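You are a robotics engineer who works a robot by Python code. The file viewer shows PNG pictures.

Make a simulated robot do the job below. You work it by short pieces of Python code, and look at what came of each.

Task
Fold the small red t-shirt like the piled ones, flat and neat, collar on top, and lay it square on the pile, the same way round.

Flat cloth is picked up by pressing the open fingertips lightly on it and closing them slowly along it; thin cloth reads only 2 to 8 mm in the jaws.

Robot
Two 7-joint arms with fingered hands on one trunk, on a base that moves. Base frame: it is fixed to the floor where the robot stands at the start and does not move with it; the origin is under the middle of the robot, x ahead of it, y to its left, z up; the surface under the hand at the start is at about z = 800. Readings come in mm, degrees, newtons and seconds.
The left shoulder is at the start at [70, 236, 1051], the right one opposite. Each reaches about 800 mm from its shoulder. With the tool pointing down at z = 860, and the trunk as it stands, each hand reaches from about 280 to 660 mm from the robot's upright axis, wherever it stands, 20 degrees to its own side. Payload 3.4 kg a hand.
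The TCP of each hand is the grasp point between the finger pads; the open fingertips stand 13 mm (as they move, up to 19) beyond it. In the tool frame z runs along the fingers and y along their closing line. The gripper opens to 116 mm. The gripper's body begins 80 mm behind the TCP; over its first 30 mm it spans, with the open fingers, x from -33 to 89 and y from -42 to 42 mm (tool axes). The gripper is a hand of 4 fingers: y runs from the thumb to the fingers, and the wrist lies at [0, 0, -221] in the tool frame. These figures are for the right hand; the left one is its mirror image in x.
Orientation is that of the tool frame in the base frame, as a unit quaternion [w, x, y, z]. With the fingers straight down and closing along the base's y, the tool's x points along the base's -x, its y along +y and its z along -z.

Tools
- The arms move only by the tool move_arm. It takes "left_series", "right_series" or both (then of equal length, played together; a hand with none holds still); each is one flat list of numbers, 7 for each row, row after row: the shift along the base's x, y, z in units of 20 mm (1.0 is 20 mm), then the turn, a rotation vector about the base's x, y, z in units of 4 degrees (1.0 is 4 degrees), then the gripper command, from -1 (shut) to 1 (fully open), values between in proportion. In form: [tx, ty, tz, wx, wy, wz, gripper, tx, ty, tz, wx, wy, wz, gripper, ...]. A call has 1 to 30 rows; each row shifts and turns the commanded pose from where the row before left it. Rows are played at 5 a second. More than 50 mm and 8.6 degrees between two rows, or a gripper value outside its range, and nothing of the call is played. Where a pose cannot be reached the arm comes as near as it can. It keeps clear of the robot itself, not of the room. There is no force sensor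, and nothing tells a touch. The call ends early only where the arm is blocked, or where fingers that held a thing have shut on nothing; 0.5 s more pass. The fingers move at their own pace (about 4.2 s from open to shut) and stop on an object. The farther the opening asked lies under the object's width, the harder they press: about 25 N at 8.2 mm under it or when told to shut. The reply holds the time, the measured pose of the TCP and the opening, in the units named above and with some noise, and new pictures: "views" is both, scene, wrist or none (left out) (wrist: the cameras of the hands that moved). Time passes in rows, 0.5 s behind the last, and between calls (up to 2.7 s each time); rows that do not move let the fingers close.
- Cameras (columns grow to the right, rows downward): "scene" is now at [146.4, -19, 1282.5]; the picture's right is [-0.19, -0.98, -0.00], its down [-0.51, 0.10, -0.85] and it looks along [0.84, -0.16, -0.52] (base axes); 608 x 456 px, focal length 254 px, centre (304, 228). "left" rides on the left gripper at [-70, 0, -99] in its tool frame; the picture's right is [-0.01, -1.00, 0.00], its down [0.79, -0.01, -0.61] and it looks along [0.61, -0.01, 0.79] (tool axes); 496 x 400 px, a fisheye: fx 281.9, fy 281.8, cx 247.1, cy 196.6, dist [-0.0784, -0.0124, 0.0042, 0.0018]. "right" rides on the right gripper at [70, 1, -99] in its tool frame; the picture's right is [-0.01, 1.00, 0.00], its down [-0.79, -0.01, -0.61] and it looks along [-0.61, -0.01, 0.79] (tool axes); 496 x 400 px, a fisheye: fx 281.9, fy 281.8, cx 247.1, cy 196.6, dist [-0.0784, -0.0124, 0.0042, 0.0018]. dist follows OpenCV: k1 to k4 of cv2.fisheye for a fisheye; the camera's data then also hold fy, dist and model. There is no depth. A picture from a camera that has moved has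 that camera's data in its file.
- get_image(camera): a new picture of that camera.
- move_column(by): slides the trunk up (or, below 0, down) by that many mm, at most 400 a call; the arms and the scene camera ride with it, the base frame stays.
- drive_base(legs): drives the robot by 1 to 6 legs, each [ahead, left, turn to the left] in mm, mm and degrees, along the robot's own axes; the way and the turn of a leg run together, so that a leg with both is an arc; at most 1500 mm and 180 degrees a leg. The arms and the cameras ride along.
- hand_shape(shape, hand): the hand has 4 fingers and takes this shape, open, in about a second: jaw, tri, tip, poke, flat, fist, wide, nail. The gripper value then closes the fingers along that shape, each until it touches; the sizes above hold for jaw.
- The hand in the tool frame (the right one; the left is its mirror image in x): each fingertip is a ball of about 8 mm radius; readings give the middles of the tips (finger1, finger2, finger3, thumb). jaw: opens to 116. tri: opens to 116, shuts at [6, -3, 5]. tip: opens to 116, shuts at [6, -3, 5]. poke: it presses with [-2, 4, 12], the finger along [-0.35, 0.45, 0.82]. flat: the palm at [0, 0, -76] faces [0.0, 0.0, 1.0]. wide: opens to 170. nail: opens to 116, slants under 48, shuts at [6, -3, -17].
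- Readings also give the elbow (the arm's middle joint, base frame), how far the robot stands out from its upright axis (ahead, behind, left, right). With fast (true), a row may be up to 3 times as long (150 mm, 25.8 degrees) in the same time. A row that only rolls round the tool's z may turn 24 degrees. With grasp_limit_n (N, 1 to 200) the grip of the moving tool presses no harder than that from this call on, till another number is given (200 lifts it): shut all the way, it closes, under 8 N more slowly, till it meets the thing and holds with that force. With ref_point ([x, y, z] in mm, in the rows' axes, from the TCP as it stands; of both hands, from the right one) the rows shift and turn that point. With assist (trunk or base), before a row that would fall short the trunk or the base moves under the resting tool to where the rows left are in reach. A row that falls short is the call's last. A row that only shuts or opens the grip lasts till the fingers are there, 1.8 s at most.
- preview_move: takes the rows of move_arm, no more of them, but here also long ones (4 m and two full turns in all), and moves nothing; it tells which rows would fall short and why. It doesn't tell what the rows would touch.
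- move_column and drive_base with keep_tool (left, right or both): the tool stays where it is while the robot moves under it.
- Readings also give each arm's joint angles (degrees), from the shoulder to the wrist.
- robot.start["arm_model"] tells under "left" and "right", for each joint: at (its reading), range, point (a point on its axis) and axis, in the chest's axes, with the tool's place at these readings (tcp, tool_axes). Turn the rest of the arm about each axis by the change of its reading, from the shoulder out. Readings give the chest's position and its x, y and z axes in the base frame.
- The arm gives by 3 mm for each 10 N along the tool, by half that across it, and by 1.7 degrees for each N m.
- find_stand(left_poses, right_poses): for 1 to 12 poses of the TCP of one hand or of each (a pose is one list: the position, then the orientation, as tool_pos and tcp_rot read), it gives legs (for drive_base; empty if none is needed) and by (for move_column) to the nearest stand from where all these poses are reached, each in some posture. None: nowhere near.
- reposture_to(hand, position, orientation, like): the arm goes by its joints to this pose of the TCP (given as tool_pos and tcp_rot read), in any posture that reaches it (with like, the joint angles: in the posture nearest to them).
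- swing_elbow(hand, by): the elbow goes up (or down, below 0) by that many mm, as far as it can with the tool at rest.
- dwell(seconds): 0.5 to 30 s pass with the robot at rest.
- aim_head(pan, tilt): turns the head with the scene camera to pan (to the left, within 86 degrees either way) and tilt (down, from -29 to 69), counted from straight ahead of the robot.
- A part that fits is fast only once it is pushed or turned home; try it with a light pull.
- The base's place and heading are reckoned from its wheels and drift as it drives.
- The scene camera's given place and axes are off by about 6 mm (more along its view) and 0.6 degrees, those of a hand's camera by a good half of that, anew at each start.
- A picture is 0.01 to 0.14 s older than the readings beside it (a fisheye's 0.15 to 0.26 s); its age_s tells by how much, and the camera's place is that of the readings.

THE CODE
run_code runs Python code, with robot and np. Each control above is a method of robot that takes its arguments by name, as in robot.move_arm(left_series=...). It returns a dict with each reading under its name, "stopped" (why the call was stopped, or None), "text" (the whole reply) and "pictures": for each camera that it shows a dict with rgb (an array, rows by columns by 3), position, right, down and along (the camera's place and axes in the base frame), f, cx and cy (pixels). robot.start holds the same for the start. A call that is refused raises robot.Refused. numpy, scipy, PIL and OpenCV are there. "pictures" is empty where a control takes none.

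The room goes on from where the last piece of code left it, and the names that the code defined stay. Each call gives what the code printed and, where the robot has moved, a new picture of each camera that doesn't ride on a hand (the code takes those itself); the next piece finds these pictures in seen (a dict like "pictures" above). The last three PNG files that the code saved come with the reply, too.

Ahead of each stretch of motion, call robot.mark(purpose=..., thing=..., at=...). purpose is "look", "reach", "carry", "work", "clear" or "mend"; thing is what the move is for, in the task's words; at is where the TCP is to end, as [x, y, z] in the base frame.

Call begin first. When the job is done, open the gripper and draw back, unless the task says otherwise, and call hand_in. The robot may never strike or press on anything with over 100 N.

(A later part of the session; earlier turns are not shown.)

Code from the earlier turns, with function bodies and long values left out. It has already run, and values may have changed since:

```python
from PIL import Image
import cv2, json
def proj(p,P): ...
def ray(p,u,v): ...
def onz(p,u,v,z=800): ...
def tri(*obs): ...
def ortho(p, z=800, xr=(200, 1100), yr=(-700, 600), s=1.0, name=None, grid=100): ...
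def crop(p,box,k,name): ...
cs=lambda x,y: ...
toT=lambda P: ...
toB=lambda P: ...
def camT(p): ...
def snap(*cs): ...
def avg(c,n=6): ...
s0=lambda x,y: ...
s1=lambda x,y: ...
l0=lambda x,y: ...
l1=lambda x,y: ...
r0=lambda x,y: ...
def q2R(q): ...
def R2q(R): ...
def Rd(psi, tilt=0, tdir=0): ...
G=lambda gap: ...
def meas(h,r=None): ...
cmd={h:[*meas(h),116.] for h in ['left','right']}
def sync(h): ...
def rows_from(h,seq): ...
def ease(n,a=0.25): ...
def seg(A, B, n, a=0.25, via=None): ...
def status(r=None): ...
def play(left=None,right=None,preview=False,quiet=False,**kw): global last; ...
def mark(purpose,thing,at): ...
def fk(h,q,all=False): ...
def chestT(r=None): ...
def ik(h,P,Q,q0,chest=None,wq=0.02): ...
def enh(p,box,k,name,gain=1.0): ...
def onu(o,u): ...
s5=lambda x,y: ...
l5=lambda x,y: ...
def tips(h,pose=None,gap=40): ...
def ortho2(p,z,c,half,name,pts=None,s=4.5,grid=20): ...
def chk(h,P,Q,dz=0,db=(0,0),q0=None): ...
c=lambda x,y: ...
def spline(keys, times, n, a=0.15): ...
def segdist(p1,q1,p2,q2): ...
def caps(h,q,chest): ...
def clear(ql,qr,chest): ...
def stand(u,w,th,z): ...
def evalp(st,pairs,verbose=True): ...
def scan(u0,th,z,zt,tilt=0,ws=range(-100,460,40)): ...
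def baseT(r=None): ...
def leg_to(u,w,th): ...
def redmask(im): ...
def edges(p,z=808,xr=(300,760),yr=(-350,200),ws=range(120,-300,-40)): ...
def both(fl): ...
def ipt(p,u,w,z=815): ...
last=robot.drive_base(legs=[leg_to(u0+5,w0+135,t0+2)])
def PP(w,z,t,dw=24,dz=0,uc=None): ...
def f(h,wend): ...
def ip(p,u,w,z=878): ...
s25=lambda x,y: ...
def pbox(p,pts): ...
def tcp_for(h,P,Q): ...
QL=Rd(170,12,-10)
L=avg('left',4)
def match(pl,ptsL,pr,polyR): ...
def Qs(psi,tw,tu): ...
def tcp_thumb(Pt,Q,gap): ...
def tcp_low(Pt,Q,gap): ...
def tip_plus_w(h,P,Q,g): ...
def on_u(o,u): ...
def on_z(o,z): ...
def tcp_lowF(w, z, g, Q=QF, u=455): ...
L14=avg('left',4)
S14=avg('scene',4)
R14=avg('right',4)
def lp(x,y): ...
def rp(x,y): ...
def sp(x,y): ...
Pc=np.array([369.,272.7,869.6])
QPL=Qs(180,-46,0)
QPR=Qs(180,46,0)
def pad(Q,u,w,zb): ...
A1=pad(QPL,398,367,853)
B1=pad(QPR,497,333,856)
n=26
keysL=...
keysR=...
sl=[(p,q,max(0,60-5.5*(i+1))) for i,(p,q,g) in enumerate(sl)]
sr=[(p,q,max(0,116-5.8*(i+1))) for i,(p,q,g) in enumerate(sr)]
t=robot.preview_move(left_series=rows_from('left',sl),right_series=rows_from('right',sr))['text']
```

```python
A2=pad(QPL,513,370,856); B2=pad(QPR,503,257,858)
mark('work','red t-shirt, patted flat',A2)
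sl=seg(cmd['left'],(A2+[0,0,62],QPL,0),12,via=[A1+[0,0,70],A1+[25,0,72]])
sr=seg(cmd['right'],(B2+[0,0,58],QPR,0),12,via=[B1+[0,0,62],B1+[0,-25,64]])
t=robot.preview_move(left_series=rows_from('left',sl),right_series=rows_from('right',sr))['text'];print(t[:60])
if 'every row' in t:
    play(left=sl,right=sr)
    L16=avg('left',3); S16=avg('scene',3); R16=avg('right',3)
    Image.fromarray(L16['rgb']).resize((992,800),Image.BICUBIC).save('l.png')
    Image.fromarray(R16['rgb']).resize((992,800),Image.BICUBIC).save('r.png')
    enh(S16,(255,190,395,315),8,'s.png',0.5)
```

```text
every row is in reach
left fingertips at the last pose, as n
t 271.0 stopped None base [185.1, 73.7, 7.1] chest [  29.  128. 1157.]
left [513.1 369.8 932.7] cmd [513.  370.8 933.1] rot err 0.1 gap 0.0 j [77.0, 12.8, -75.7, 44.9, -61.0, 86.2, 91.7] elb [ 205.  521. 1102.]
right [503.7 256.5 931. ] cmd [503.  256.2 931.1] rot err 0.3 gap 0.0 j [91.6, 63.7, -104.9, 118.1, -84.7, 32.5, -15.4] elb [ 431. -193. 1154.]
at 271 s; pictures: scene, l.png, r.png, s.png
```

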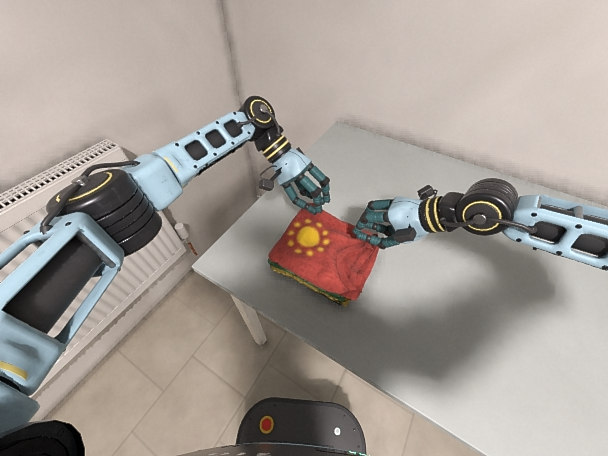

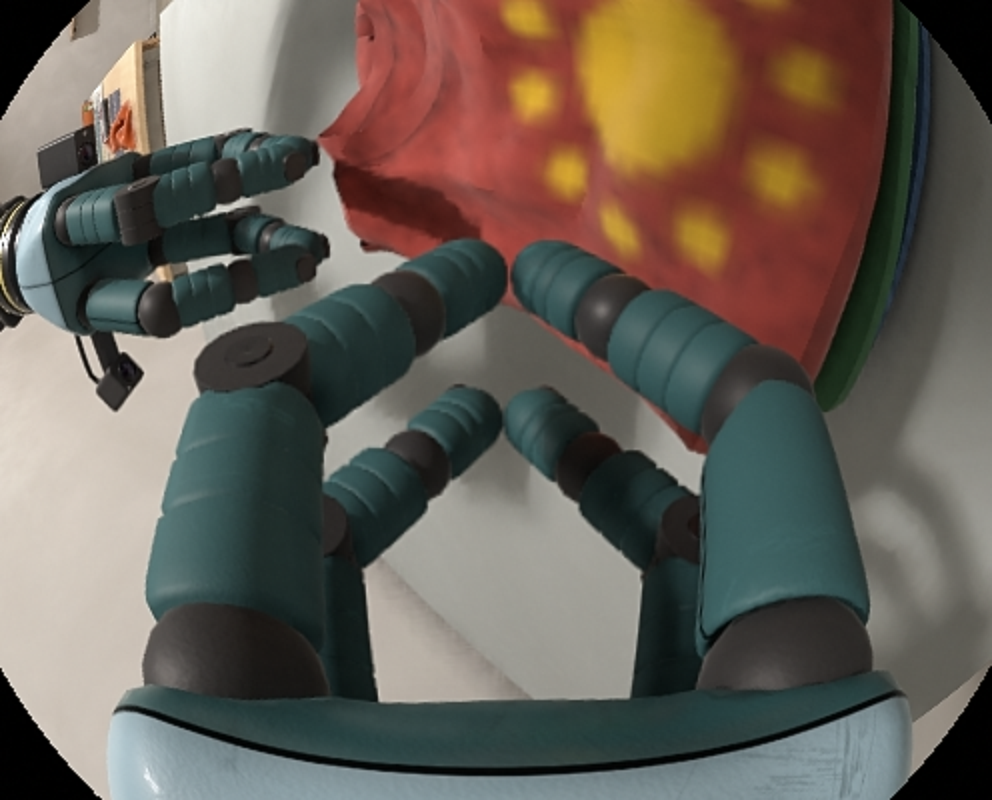

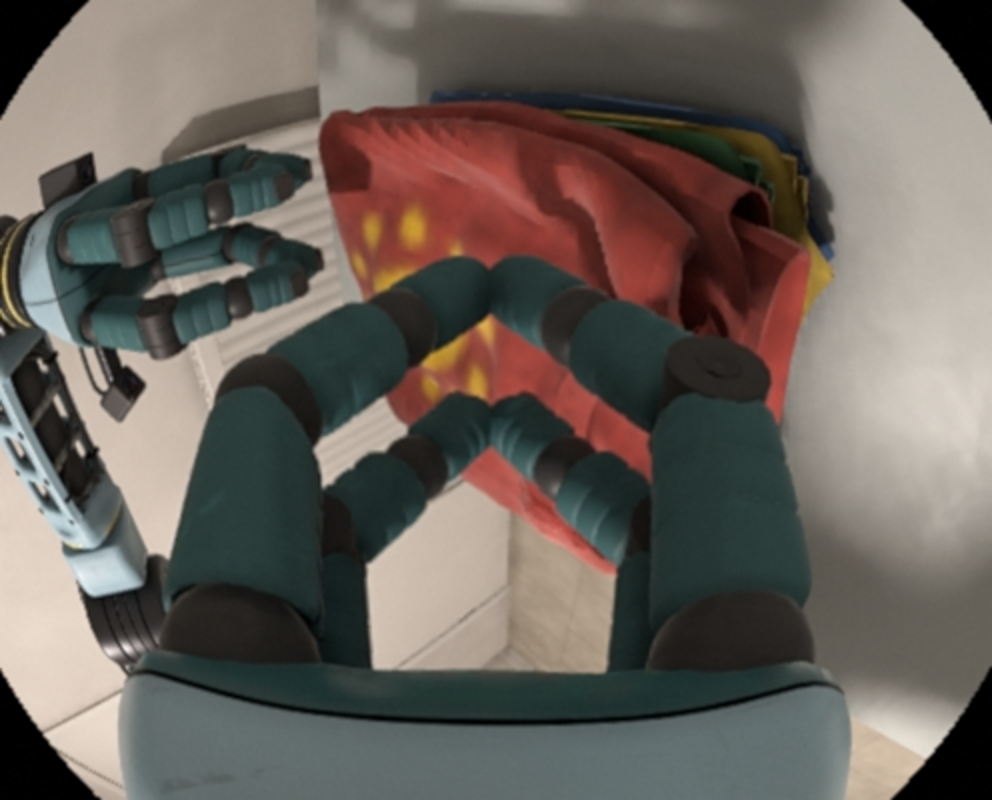

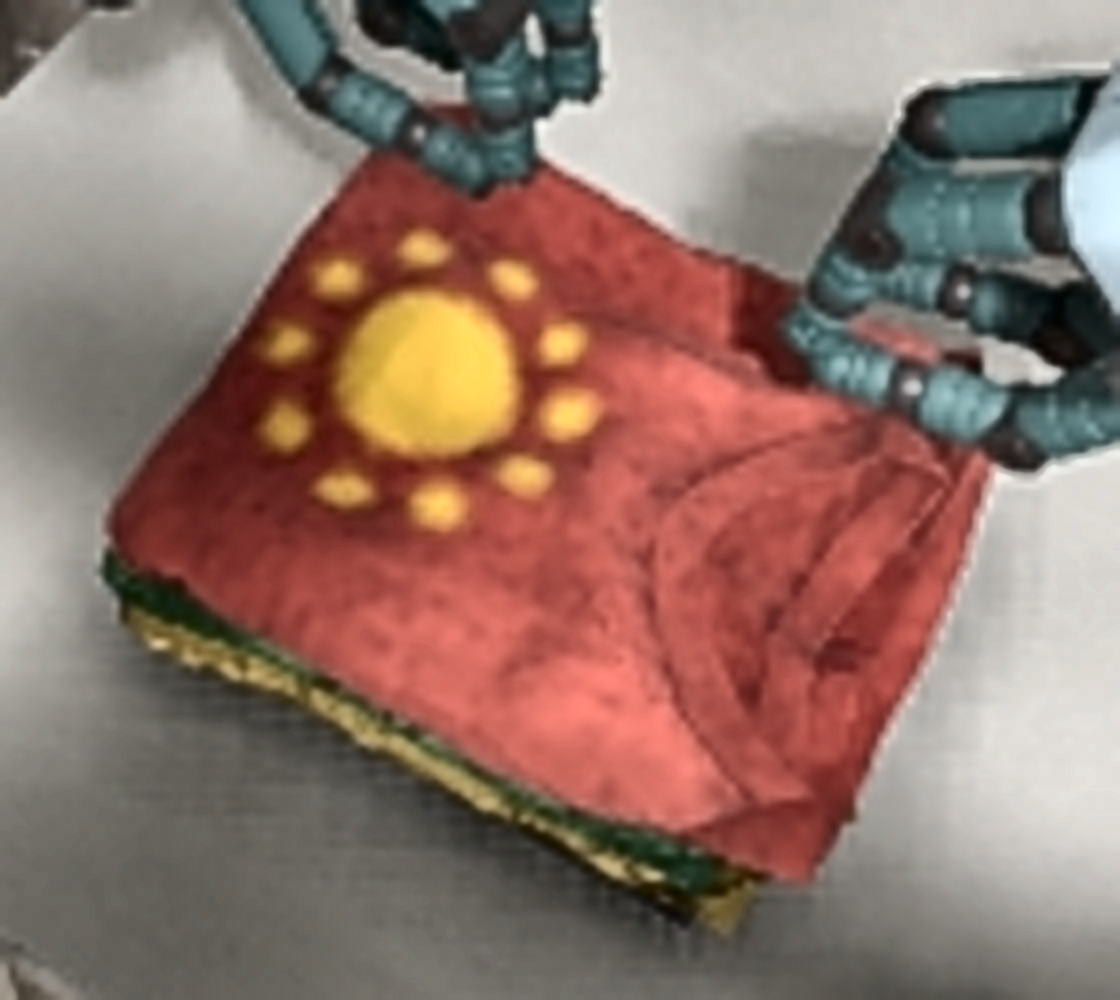

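```python
def lp(x,y): return (L16,x/2,y/2)
def rp(x,y): return (R16,x/2,y/2)
def sp(x,y): return (S16,255+x/8,190+y/8)
print('a',tri(lp(808,78),sp(285,343)))
print('b',tri(lp(783,178),sp(337,277)))
print('c',tri(lp(702,236),sp(424,248),rp(372,230)))
print('g',tri(lp(620,230),sp(513,279),rp(413,226)))
print('j',tri(lp(567,172),sp(563,343)))
print('i',tri(lp(533,95),sp(569,413)))
print('h',tri(lp(525,15),sp(526,476)))
print('far neck',tri(lp(320,138),sp(950,485)))
print('far shoulder tip',tri(lp(335,172),sp(885,425)))
```

```text
a (array([439.5, 406.8, 869.2]), array([0.4, 0.4]))
b (array([466.6, 404.8, 873.6]), array([0.8, 0.8]))
c (array([487.8, 387.2, 878.3]), array([0.8, 1.6, 1.1]))
g (array([495.2, 360. , 874.5]), array([1.8, 2.9, 1.5]))
j (array([484.7, 335.4, 868.4]), array([1.9, 1.9]))
i (array([461.1, 321.4, 870. ]), array([1.3, 1.3]))
h (array([433.1, 320.7, 873.6]), array([1.2, 1.2]))
far neck (array([482.9, 215.7, 889.9]), array([3.4, 3.4]))
far shoulder tip (array([492.9, 238.4, 893.7]), array([6., 6.]))
at 271 s; pictures: none, as the robot has not moved
```

```python
A2=pad(QPL,513,370,853); B2=pad(QPR,503,253,855)
mark('work','red t-shirt, patted flat',A2)
sl=seg(cmd['left'],(A2,QPL,0),9)+[(A2,QPL,0)]*3
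sr=seg(cmd['right'],(B2,QPR,0),9,via=[B2+[0,7,30]])+[(B2,QPR,0)]*3
A3=A2+[-10,45,85]; B3=B2+[-10,-45,85]
sl+=seg((A2,QPL,0),(A3,QPL,0),9,via=[A2+[0,0,60]])
sr+=seg((B2,QPR,0),(B3,QPR,0),9,via=[B2+[0,0,60]])
sl=[(p,q,0 if i<16 else 6*(i-15)) for i,(p,q,g) in enumerate(sl)]; sr=[(p,q,0 if i<16 else 6*(i-15)) for i,(p,q,g) in enumerate(sr)]
t=robot.preview_move(left_series=rows_from('left',sl),right_series=rows_from('right',sr))['text'];print(t[:60])
if 'every row' in t:
    play(left=sl,right=sr)
    L17=avg('left',4); S17=avg('scene',4); R17=avg('right',4)
    Image.fromarray(L17['rgb']).resize((1240,1000),Image.BICUBIC).save('l.png')
    Image.fromarray(R17['rgb']).resize((1240,1000),Image.BICUBIC).save('r.png')
    enh(S17,(255,190,395,315),8,'s.png',0.5)
```

```text
every row is in reach
left fingertips at the last pose, as n
t 276.1 stopped None base [185.1, 73.7, 7.1] chest [  29.  128. 1157.]
left [503.7 414.4 953. ] cmd [503.  415.8 953.1] rot err 0.1 gap 29.1 j [79.3, 15.9, -74.8, 42.1, -60.1, 91.6, 88.7] elb [ 198.  534. 1115.]
right [493.3 207.2 955.6] cmd [493.  207.2 955.1] rot err 0.3 gap 30.6 j [93.0, 75.9, -102.5, 125.8, -79.6, 37.5, -21.6] elb [ 396. -239. 1156.]
at 276 s; pictures: scene, l.png, r.png, s.png
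```

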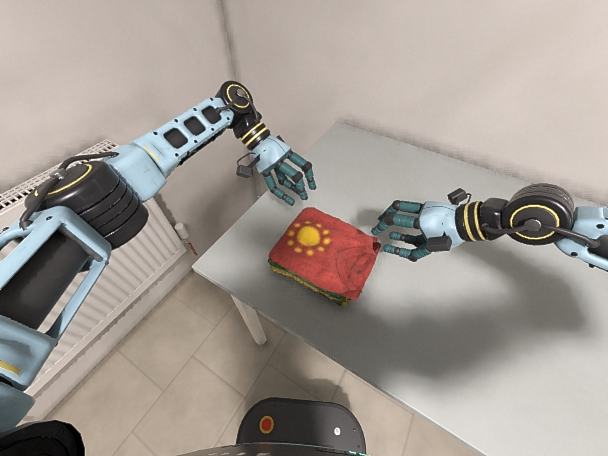

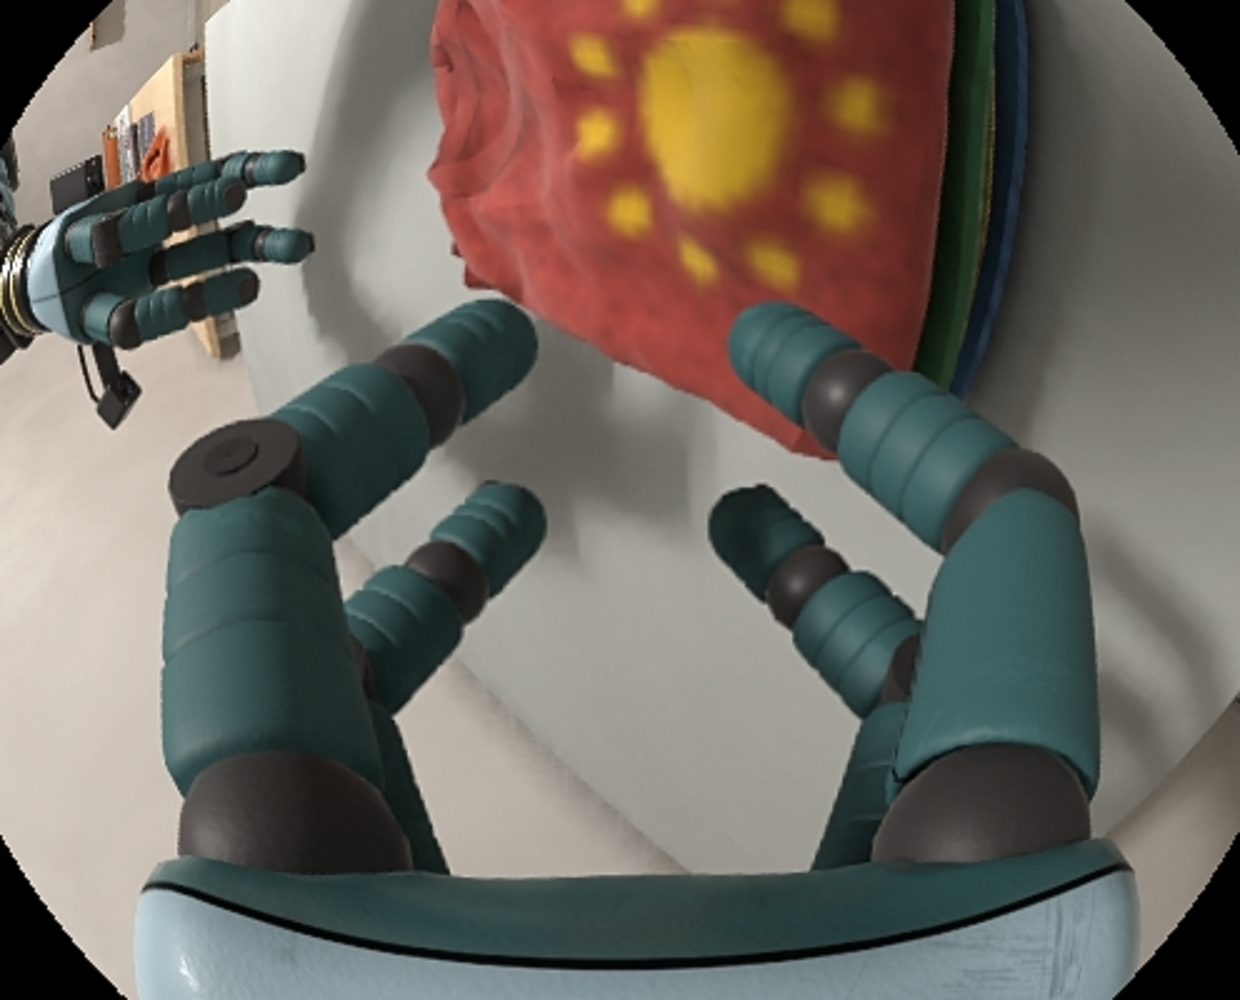

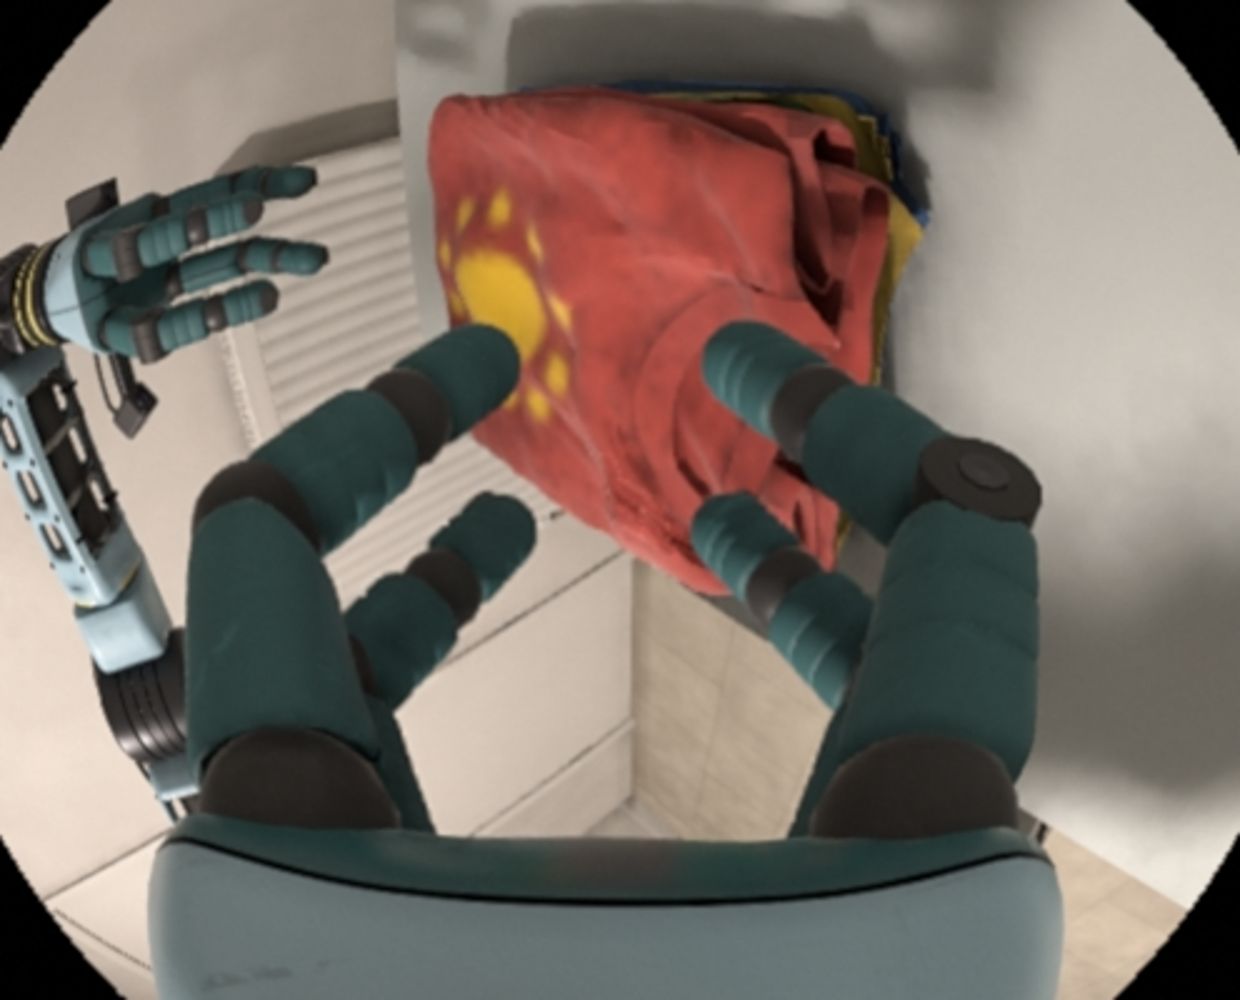

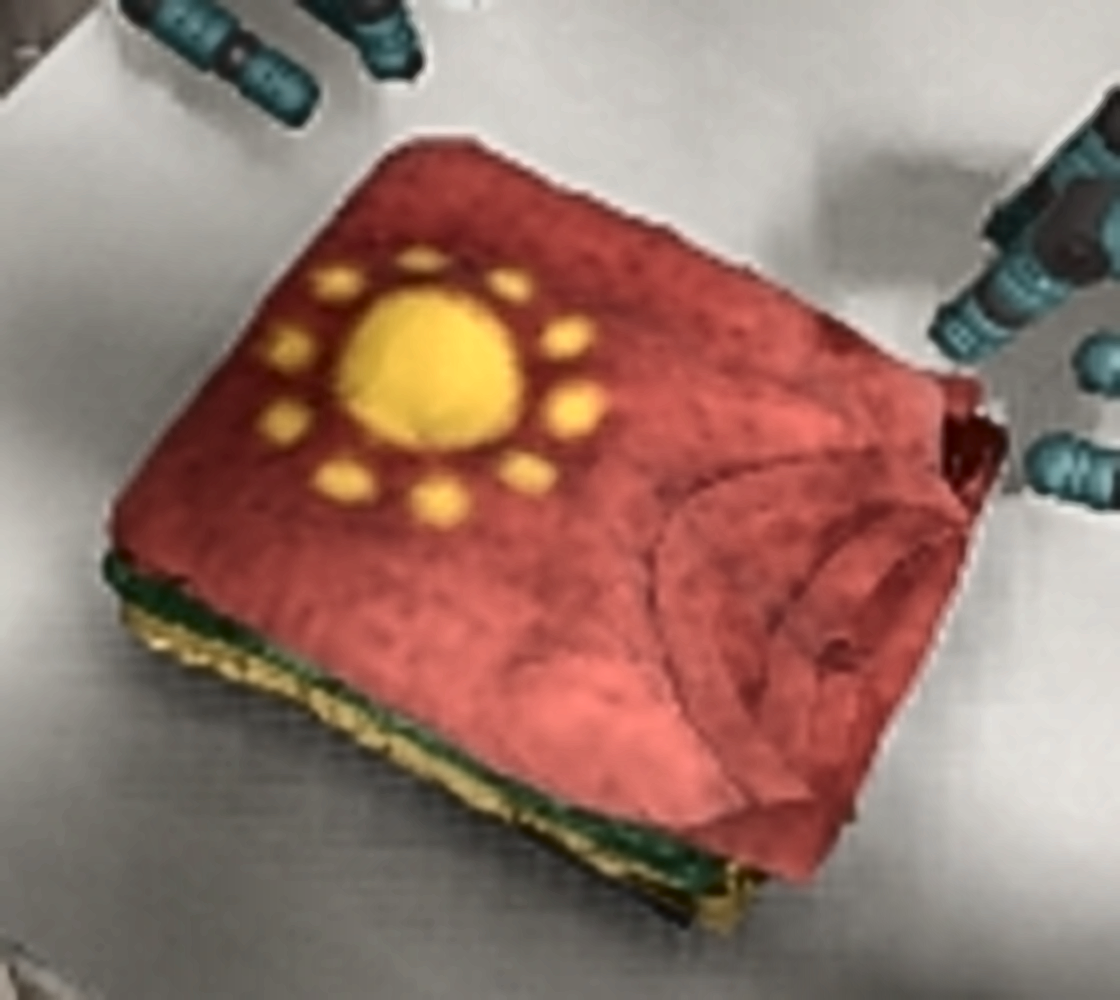

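```python
def lp(x,y): return (L17,x/2.5,y/2.5)
def rp(x,y): return (R17,x/2.5,y/2.5)
def sp(x,y): return (S17,255+x/8,190+y/8)
for n,o in dict(a=[lp(857,105),sp(287,346)],b=[lp(837,205),sp(337,283)],c=[lp(773,262),sp(421,260),rp(465,212)],g=[lp(700,262),sp(513,285),rp(500,208)],j=[lp(630,212),sp(568,337),rp(534,242)],i=[lp(596,135),sp(575,409),rp(562,314)],h=[lp(593,57),sp(528,472),rp(557,373)],d=[lp(808,12),sp(285,422)],
   farneck=[lp(428,175),sp(968,518),rp(838,347)],collar=[sp(650,590),rp(636,400)],farsh=[sp(940,378),rp(790,165)],hemfar=[sp(1005,440),rp(888,190)],hemnear=[sp(810,880),rp(835,570)],foldfar=[sp(420,138),rp(445,98)]).items(): print(n,tri(*o))
ortho(S17,z=865,xr=(320,600),yr=(160,480),s=3,name='s.png',grid=20)
# outline of the red
im=ortho(S17,z=866,xr=(300,620),yr=(150,490),s=2).astype(int)
m=(((im[...,0]>1.5*im[...,1])&(im[...,0]>1.5*im[...,2])&(im[...,0]>60))).astype(np.uint8)
m=cv2.morphologyEx(m,cv2.MORPH_OPEN,np.ones((5,5)))
c=max(cv2.findContours(m,cv2.RETR_EXTERNAL,cv2.CHAIN_APPROX_NONE)[0],key=cv2.contourArea)
(x,y),(a,b),ang=cv2.minAreaRect(c); print('centre u,w',620-y/2,490-x/2,'size',a/2,b/2,'ang',ang,'fill',cv2.contourArea(c)/a/b)
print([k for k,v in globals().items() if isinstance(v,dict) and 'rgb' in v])
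```

```text
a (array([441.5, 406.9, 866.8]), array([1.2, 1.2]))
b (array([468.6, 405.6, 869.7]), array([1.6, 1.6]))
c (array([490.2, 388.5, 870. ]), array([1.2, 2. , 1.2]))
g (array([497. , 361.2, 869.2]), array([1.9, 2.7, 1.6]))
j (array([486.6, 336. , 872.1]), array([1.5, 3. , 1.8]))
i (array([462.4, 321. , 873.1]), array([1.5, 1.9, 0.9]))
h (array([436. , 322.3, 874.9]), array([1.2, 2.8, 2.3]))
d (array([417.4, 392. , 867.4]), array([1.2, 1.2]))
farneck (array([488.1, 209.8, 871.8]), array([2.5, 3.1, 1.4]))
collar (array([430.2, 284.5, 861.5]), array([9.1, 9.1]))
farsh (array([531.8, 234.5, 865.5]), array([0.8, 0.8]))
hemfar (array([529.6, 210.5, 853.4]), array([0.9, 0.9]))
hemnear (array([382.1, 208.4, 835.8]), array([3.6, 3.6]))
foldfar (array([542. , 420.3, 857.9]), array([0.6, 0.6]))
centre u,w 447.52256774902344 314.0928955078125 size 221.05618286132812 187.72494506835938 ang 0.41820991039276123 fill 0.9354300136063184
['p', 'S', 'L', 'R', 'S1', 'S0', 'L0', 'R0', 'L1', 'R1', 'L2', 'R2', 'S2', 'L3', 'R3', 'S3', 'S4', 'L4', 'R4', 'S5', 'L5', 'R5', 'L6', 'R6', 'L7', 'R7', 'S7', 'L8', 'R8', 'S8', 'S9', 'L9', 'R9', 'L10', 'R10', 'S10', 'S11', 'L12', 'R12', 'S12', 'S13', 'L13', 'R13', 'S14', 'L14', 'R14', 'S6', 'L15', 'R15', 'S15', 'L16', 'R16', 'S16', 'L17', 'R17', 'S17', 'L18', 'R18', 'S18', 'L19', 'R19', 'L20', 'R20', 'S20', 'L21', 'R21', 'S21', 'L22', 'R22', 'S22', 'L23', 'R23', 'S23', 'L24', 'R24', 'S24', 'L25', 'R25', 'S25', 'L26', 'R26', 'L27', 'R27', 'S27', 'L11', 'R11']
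at 276 s; pictures: s.png
```

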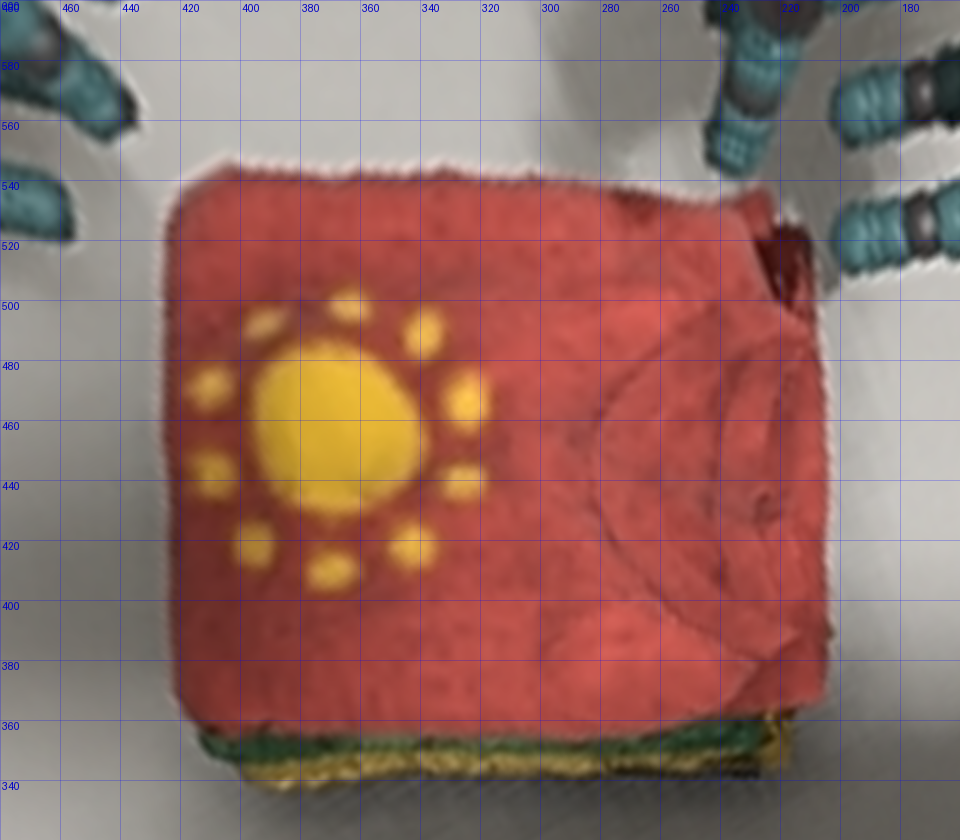

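```python
for x,y in [(480,440),(560,505),(620,545),(670,575),(715,597)]:
    print((x,y),[on_u(rp(x,y),u).tolist() for u in (365,380,395)])
def on_w(o,w):
    p,a,b=o; d=ray(p,a,b); return (p['position']+d*(w-p['position'][1])/d[1]).round(1)
for x,y in [(436,10),(431,50),(440,110),(428,175),(452,250)]:
    print((x,y),[on_w(lp(x,y),w).tolist() for w in (210,230,260)])
enh(R17,(230,20,390,250),5,'r.png',0.6)
enh(L17,(160,0,300,130),7,'l.png',0.6)
```

```text
(480, 440) [[365.0, 403.5, 866.5], [380.0, 383.3, 878.4], [395.0, 363.1, 890.3]]
(560, 505) [[365.0, 332.8, 871.2], [380.0, 318.0, 882.7], [395.0, 303.1, 894.3]]
(620, 545) [[365.0, 294.6, 870.5], [380.0, 282.6, 882.1], [395.0, 270.7, 893.7]]
(670, 575) [[365.0, 267.5, 868.7], [380.0, 257.6, 880.4], [395.0, 247.6, 892.1]]
(715, 597) [[365.0, 246.5, 865.2], [380.0, 238.1, 877.2], [395.0, 229.8, 889.2]]
(436, 10) [[409.2, 210.0, 866.3], [410.9, 230.0, 877.8], [413.5, 260.0, 894.9]]
(431, 50) [[429.5, 210.0, 869.0], [429.7, 230.0, 880.2], [430.0, 260.0, 897.1]]
(440, 110) [[459.9, 210.0, 865.2], [457.9, 230.0, 876.8], [454.9, 260.0, 894.0]]
(428, 175) [[490.3, 210.0, 873.1], [486.1, 230.0, 884.0], [479.8, 260.0, 900.5]]
(452, 250) [[530.1, 210.0, 863.2], [523.0, 230.0, 874.8], [512.4, 260.0, 892.4]]
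at 276 s; pictures: r.png, l.png
```

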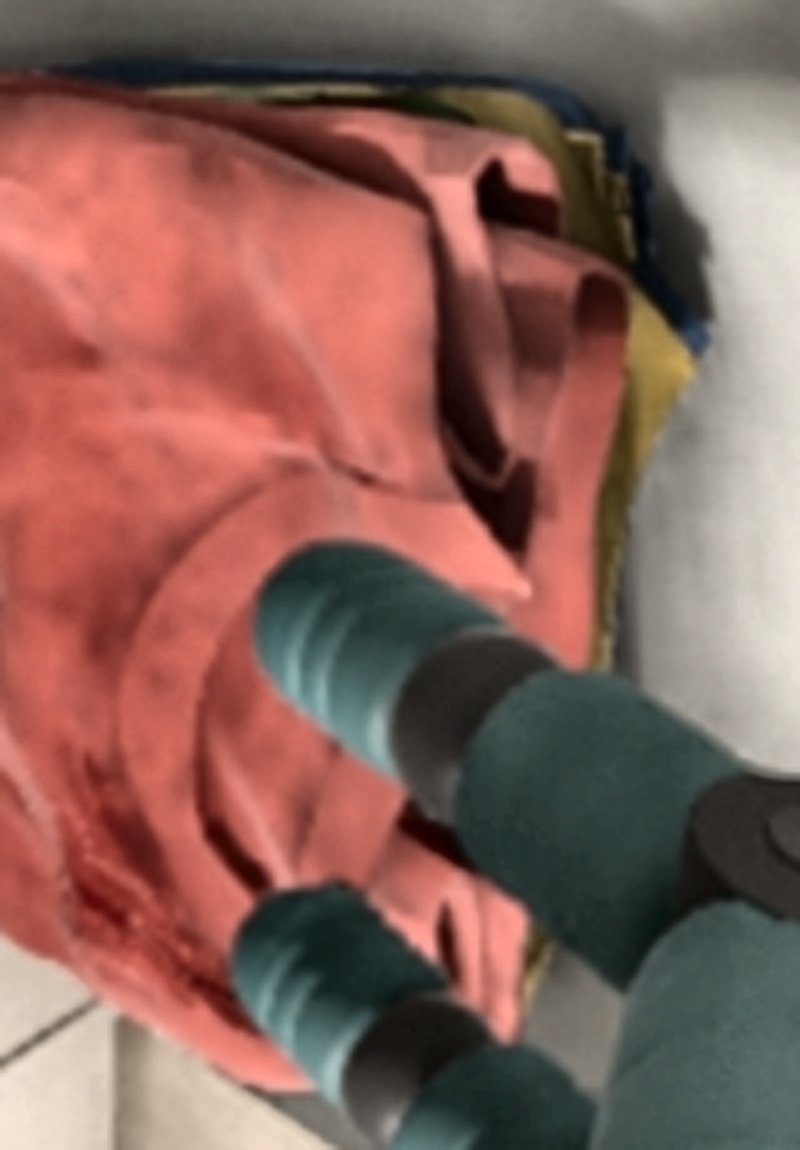

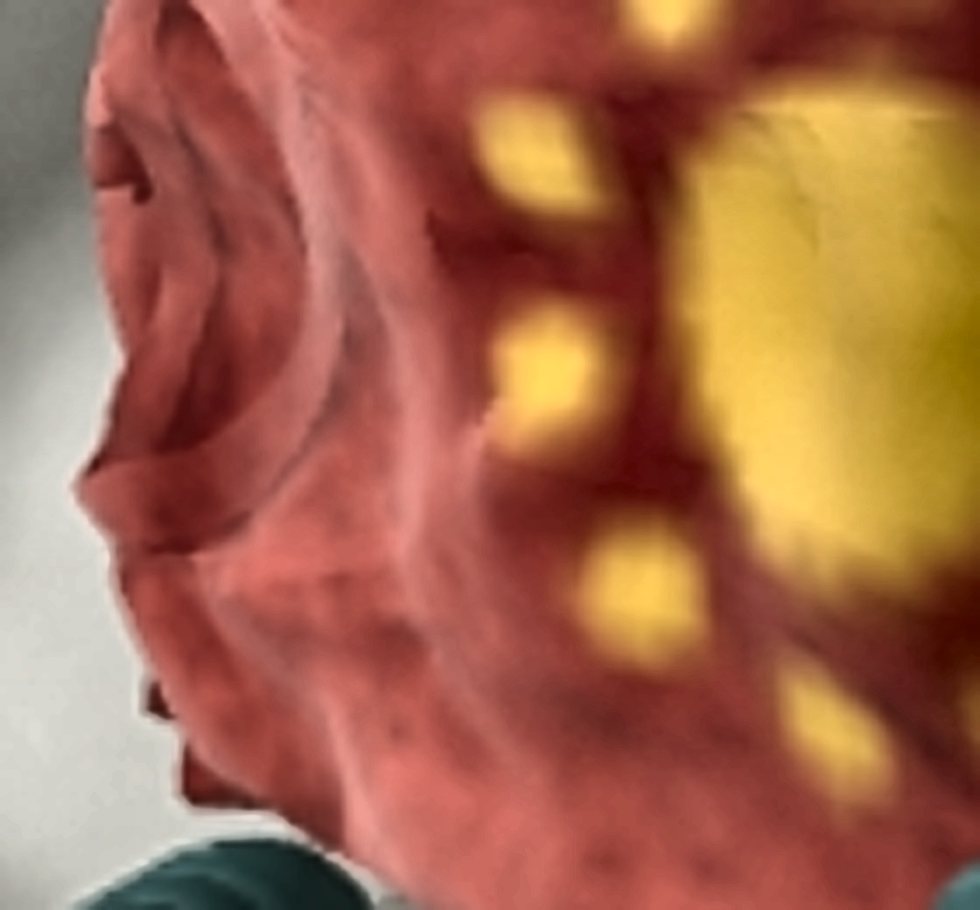

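```python
AL=(np.array([410,520,1020.]),Qs(180,-25,0),116); AR=(np.array([460,90,1020.]),Qs(180,25,0),116)
mark('clear','red t-shirt on the pile',AL[0])
sl=seg(cmd['left'],AL,16,via=[cmd['left'][0]+[0,30,45]]); sr=seg(cmd['right'],AR,16,via=[cmd['right'][0]+[0,-30,45]])
t=robot.preview_move(left_series=rows_from('left',sl),right_series=rows_from('right',sr))['text'];print(t[:200])
if 'every row' in t:
    play(left=sl,right=sr)
    SF=avg('scene',5); LF=avg('left',3); RF=avg('right',3)
    crop(SF,(255,190,395,315),8,'s.png')
    Image.fromarray(LF['rgb']).resize((992,800),Image.BICUBIC).save('l.png')
    Image.fromarray(RF['rgb']).resize((992,800),Image.BICUBIC).save('r.png')
    im=ortho(SF,z=866,xr=(300,620),yr=(150,490),s=2).astype(int)
    m=(((im[...,0]>1.5*im[...,1])&(im[...,0]>1.5*im[...,2])&(im[...,0]>60))).astype(np.uint8)
    m=cv2.morphologyEx(m,cv2.MORPH_OPEN,np.ones((5,5)))
    c=max(cv2.findContours(m,cv2.RETR_EXTERNAL,cv2.CHAIN_APPROX_NONE)[0],key=cv2.contourArea)
    (x,y),(a,b),ang=cv2.minAreaRect(c); print('centre u,w',620-y/2,490-x/2,'size',a/2,b/2,'ang',ang,'fill',cv2.contourArea(c)/a/b)
```

```text
every row is in reach
left fingertips at the last pose, as now bent (base frame): [[650.0, 297.0, 1025.0], [686.0, 284.0, 1025.0], [700.0, 323.0, 1006.0], [664.0, 336.0, 1006.0]]
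right fingertips at t
t 280.0 stopped None base [185.1, 73.7, 7.1] chest [  28.  128. 1157.]
left [ 409.4  518.7 1020.1] cmd [ 410.  520. 1020.] rot err 0.4 gap 115.9 j [89.7, 41.7, -77.6, 75.3, -68.6, 97.8, 100.7] elb [ 107.  614. 1163.]
right [ 460.3   90.  1020.1] cmd [ 460.   90. 1020.] rot err 0.2 gap 115.8 j [105.2, 89.8, -91.1, 135.2, -72.6, 75.8, -17.3] elb [ 344. -282. 1165.]
centre u,w 447.9540710449219 314.0513153076172 size 221.18780517578125 187.55567932128906 ang 0.5184997320175171 fill 0.9363769504974633
at 280 s; pictures: scene, s.png, l.png, r.png
```

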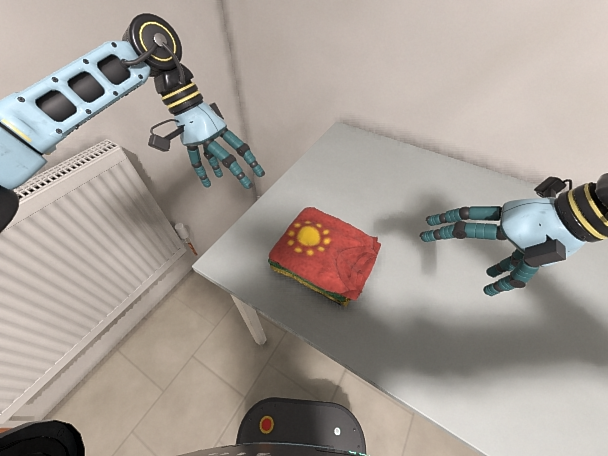

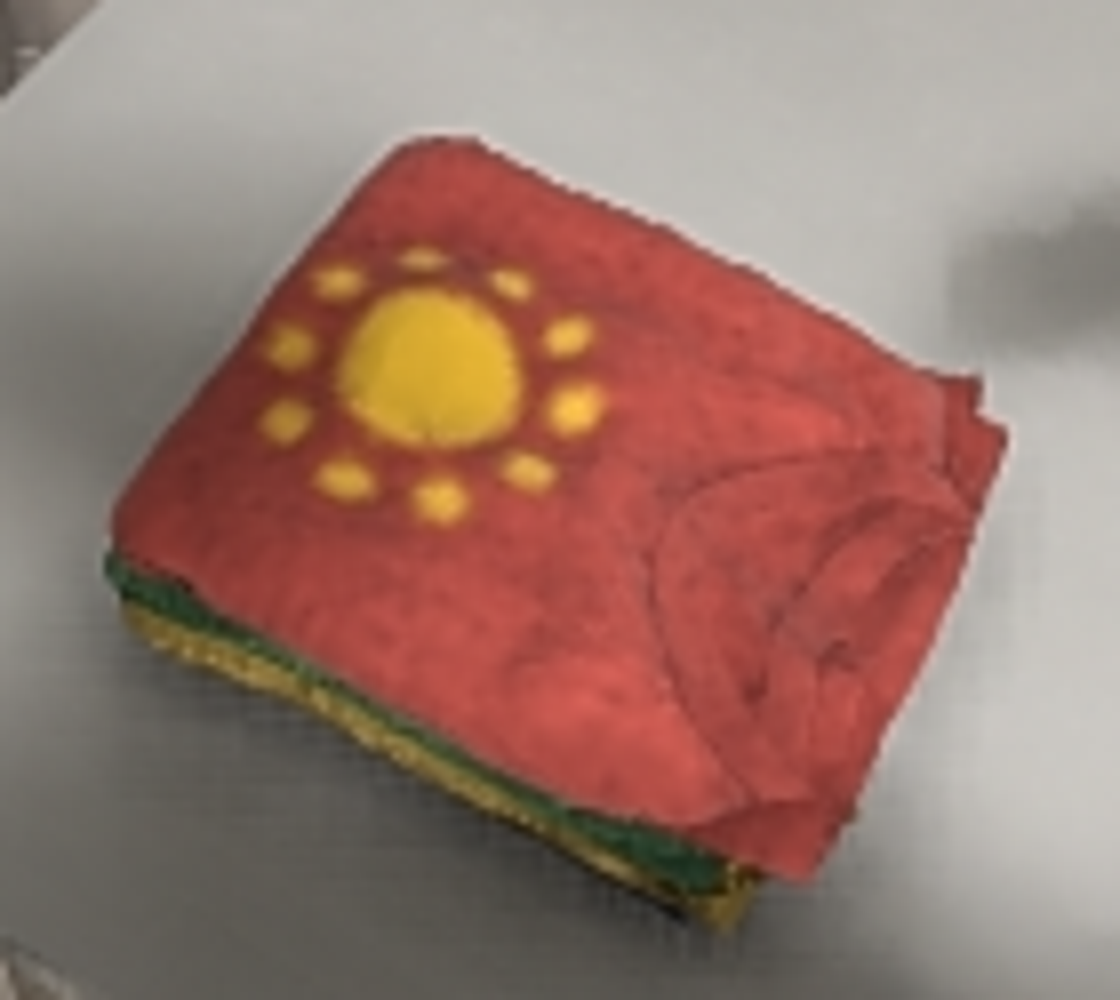

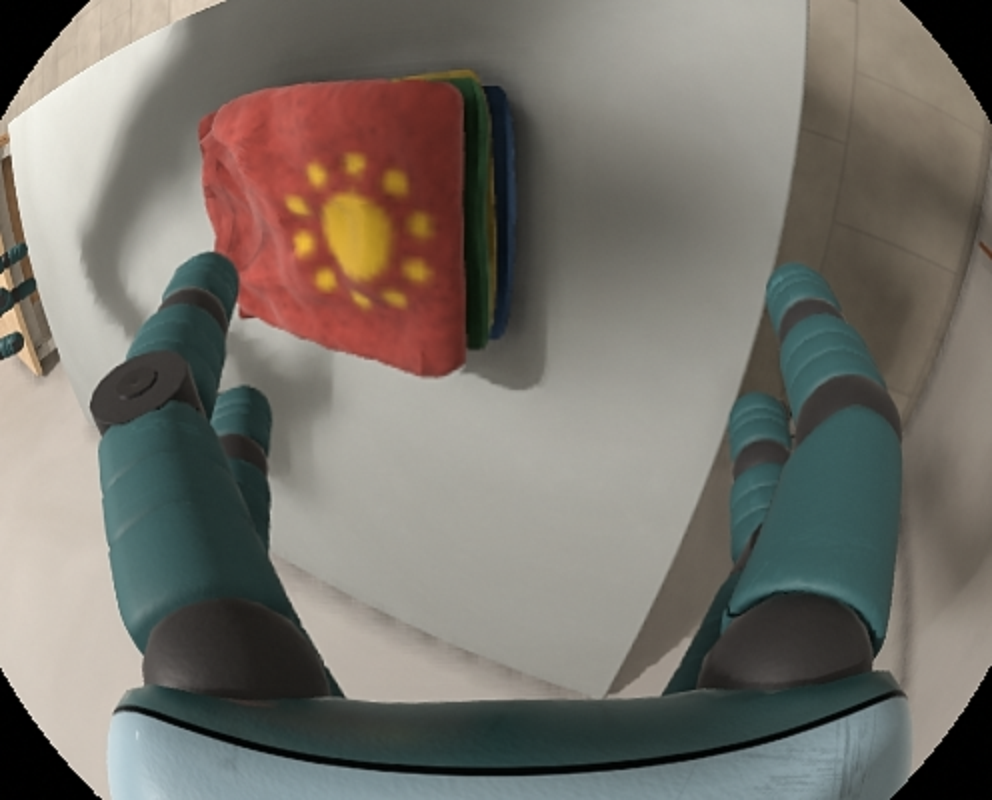

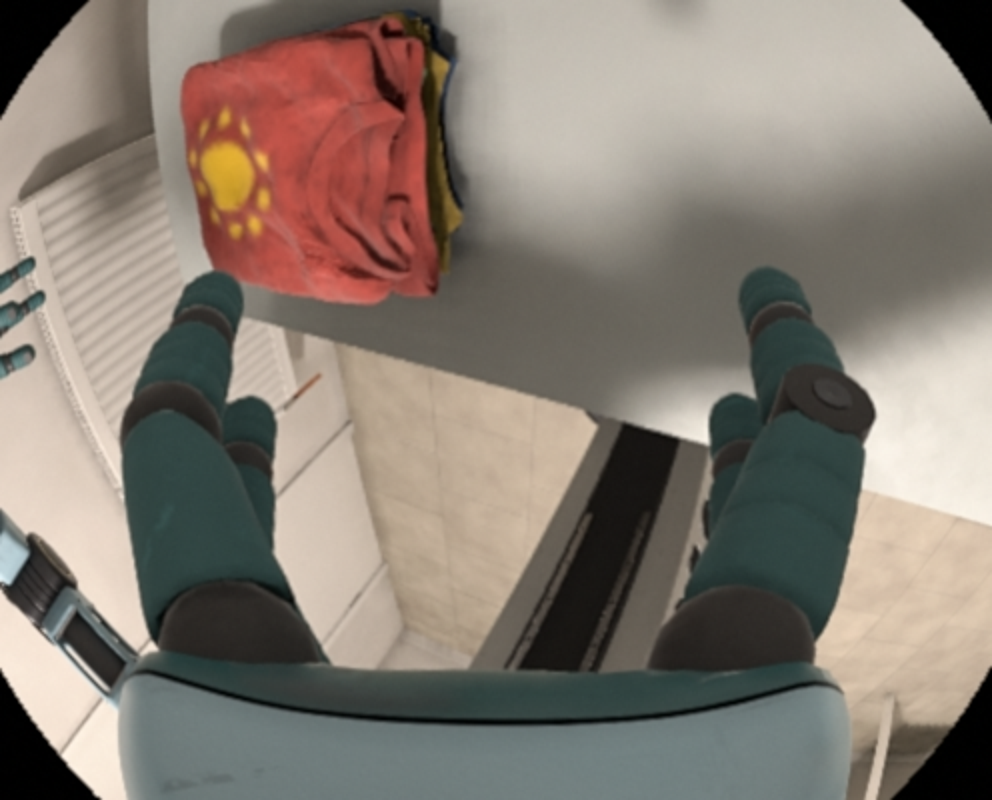

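Request:
hand_in()

```text
Handed in.
```

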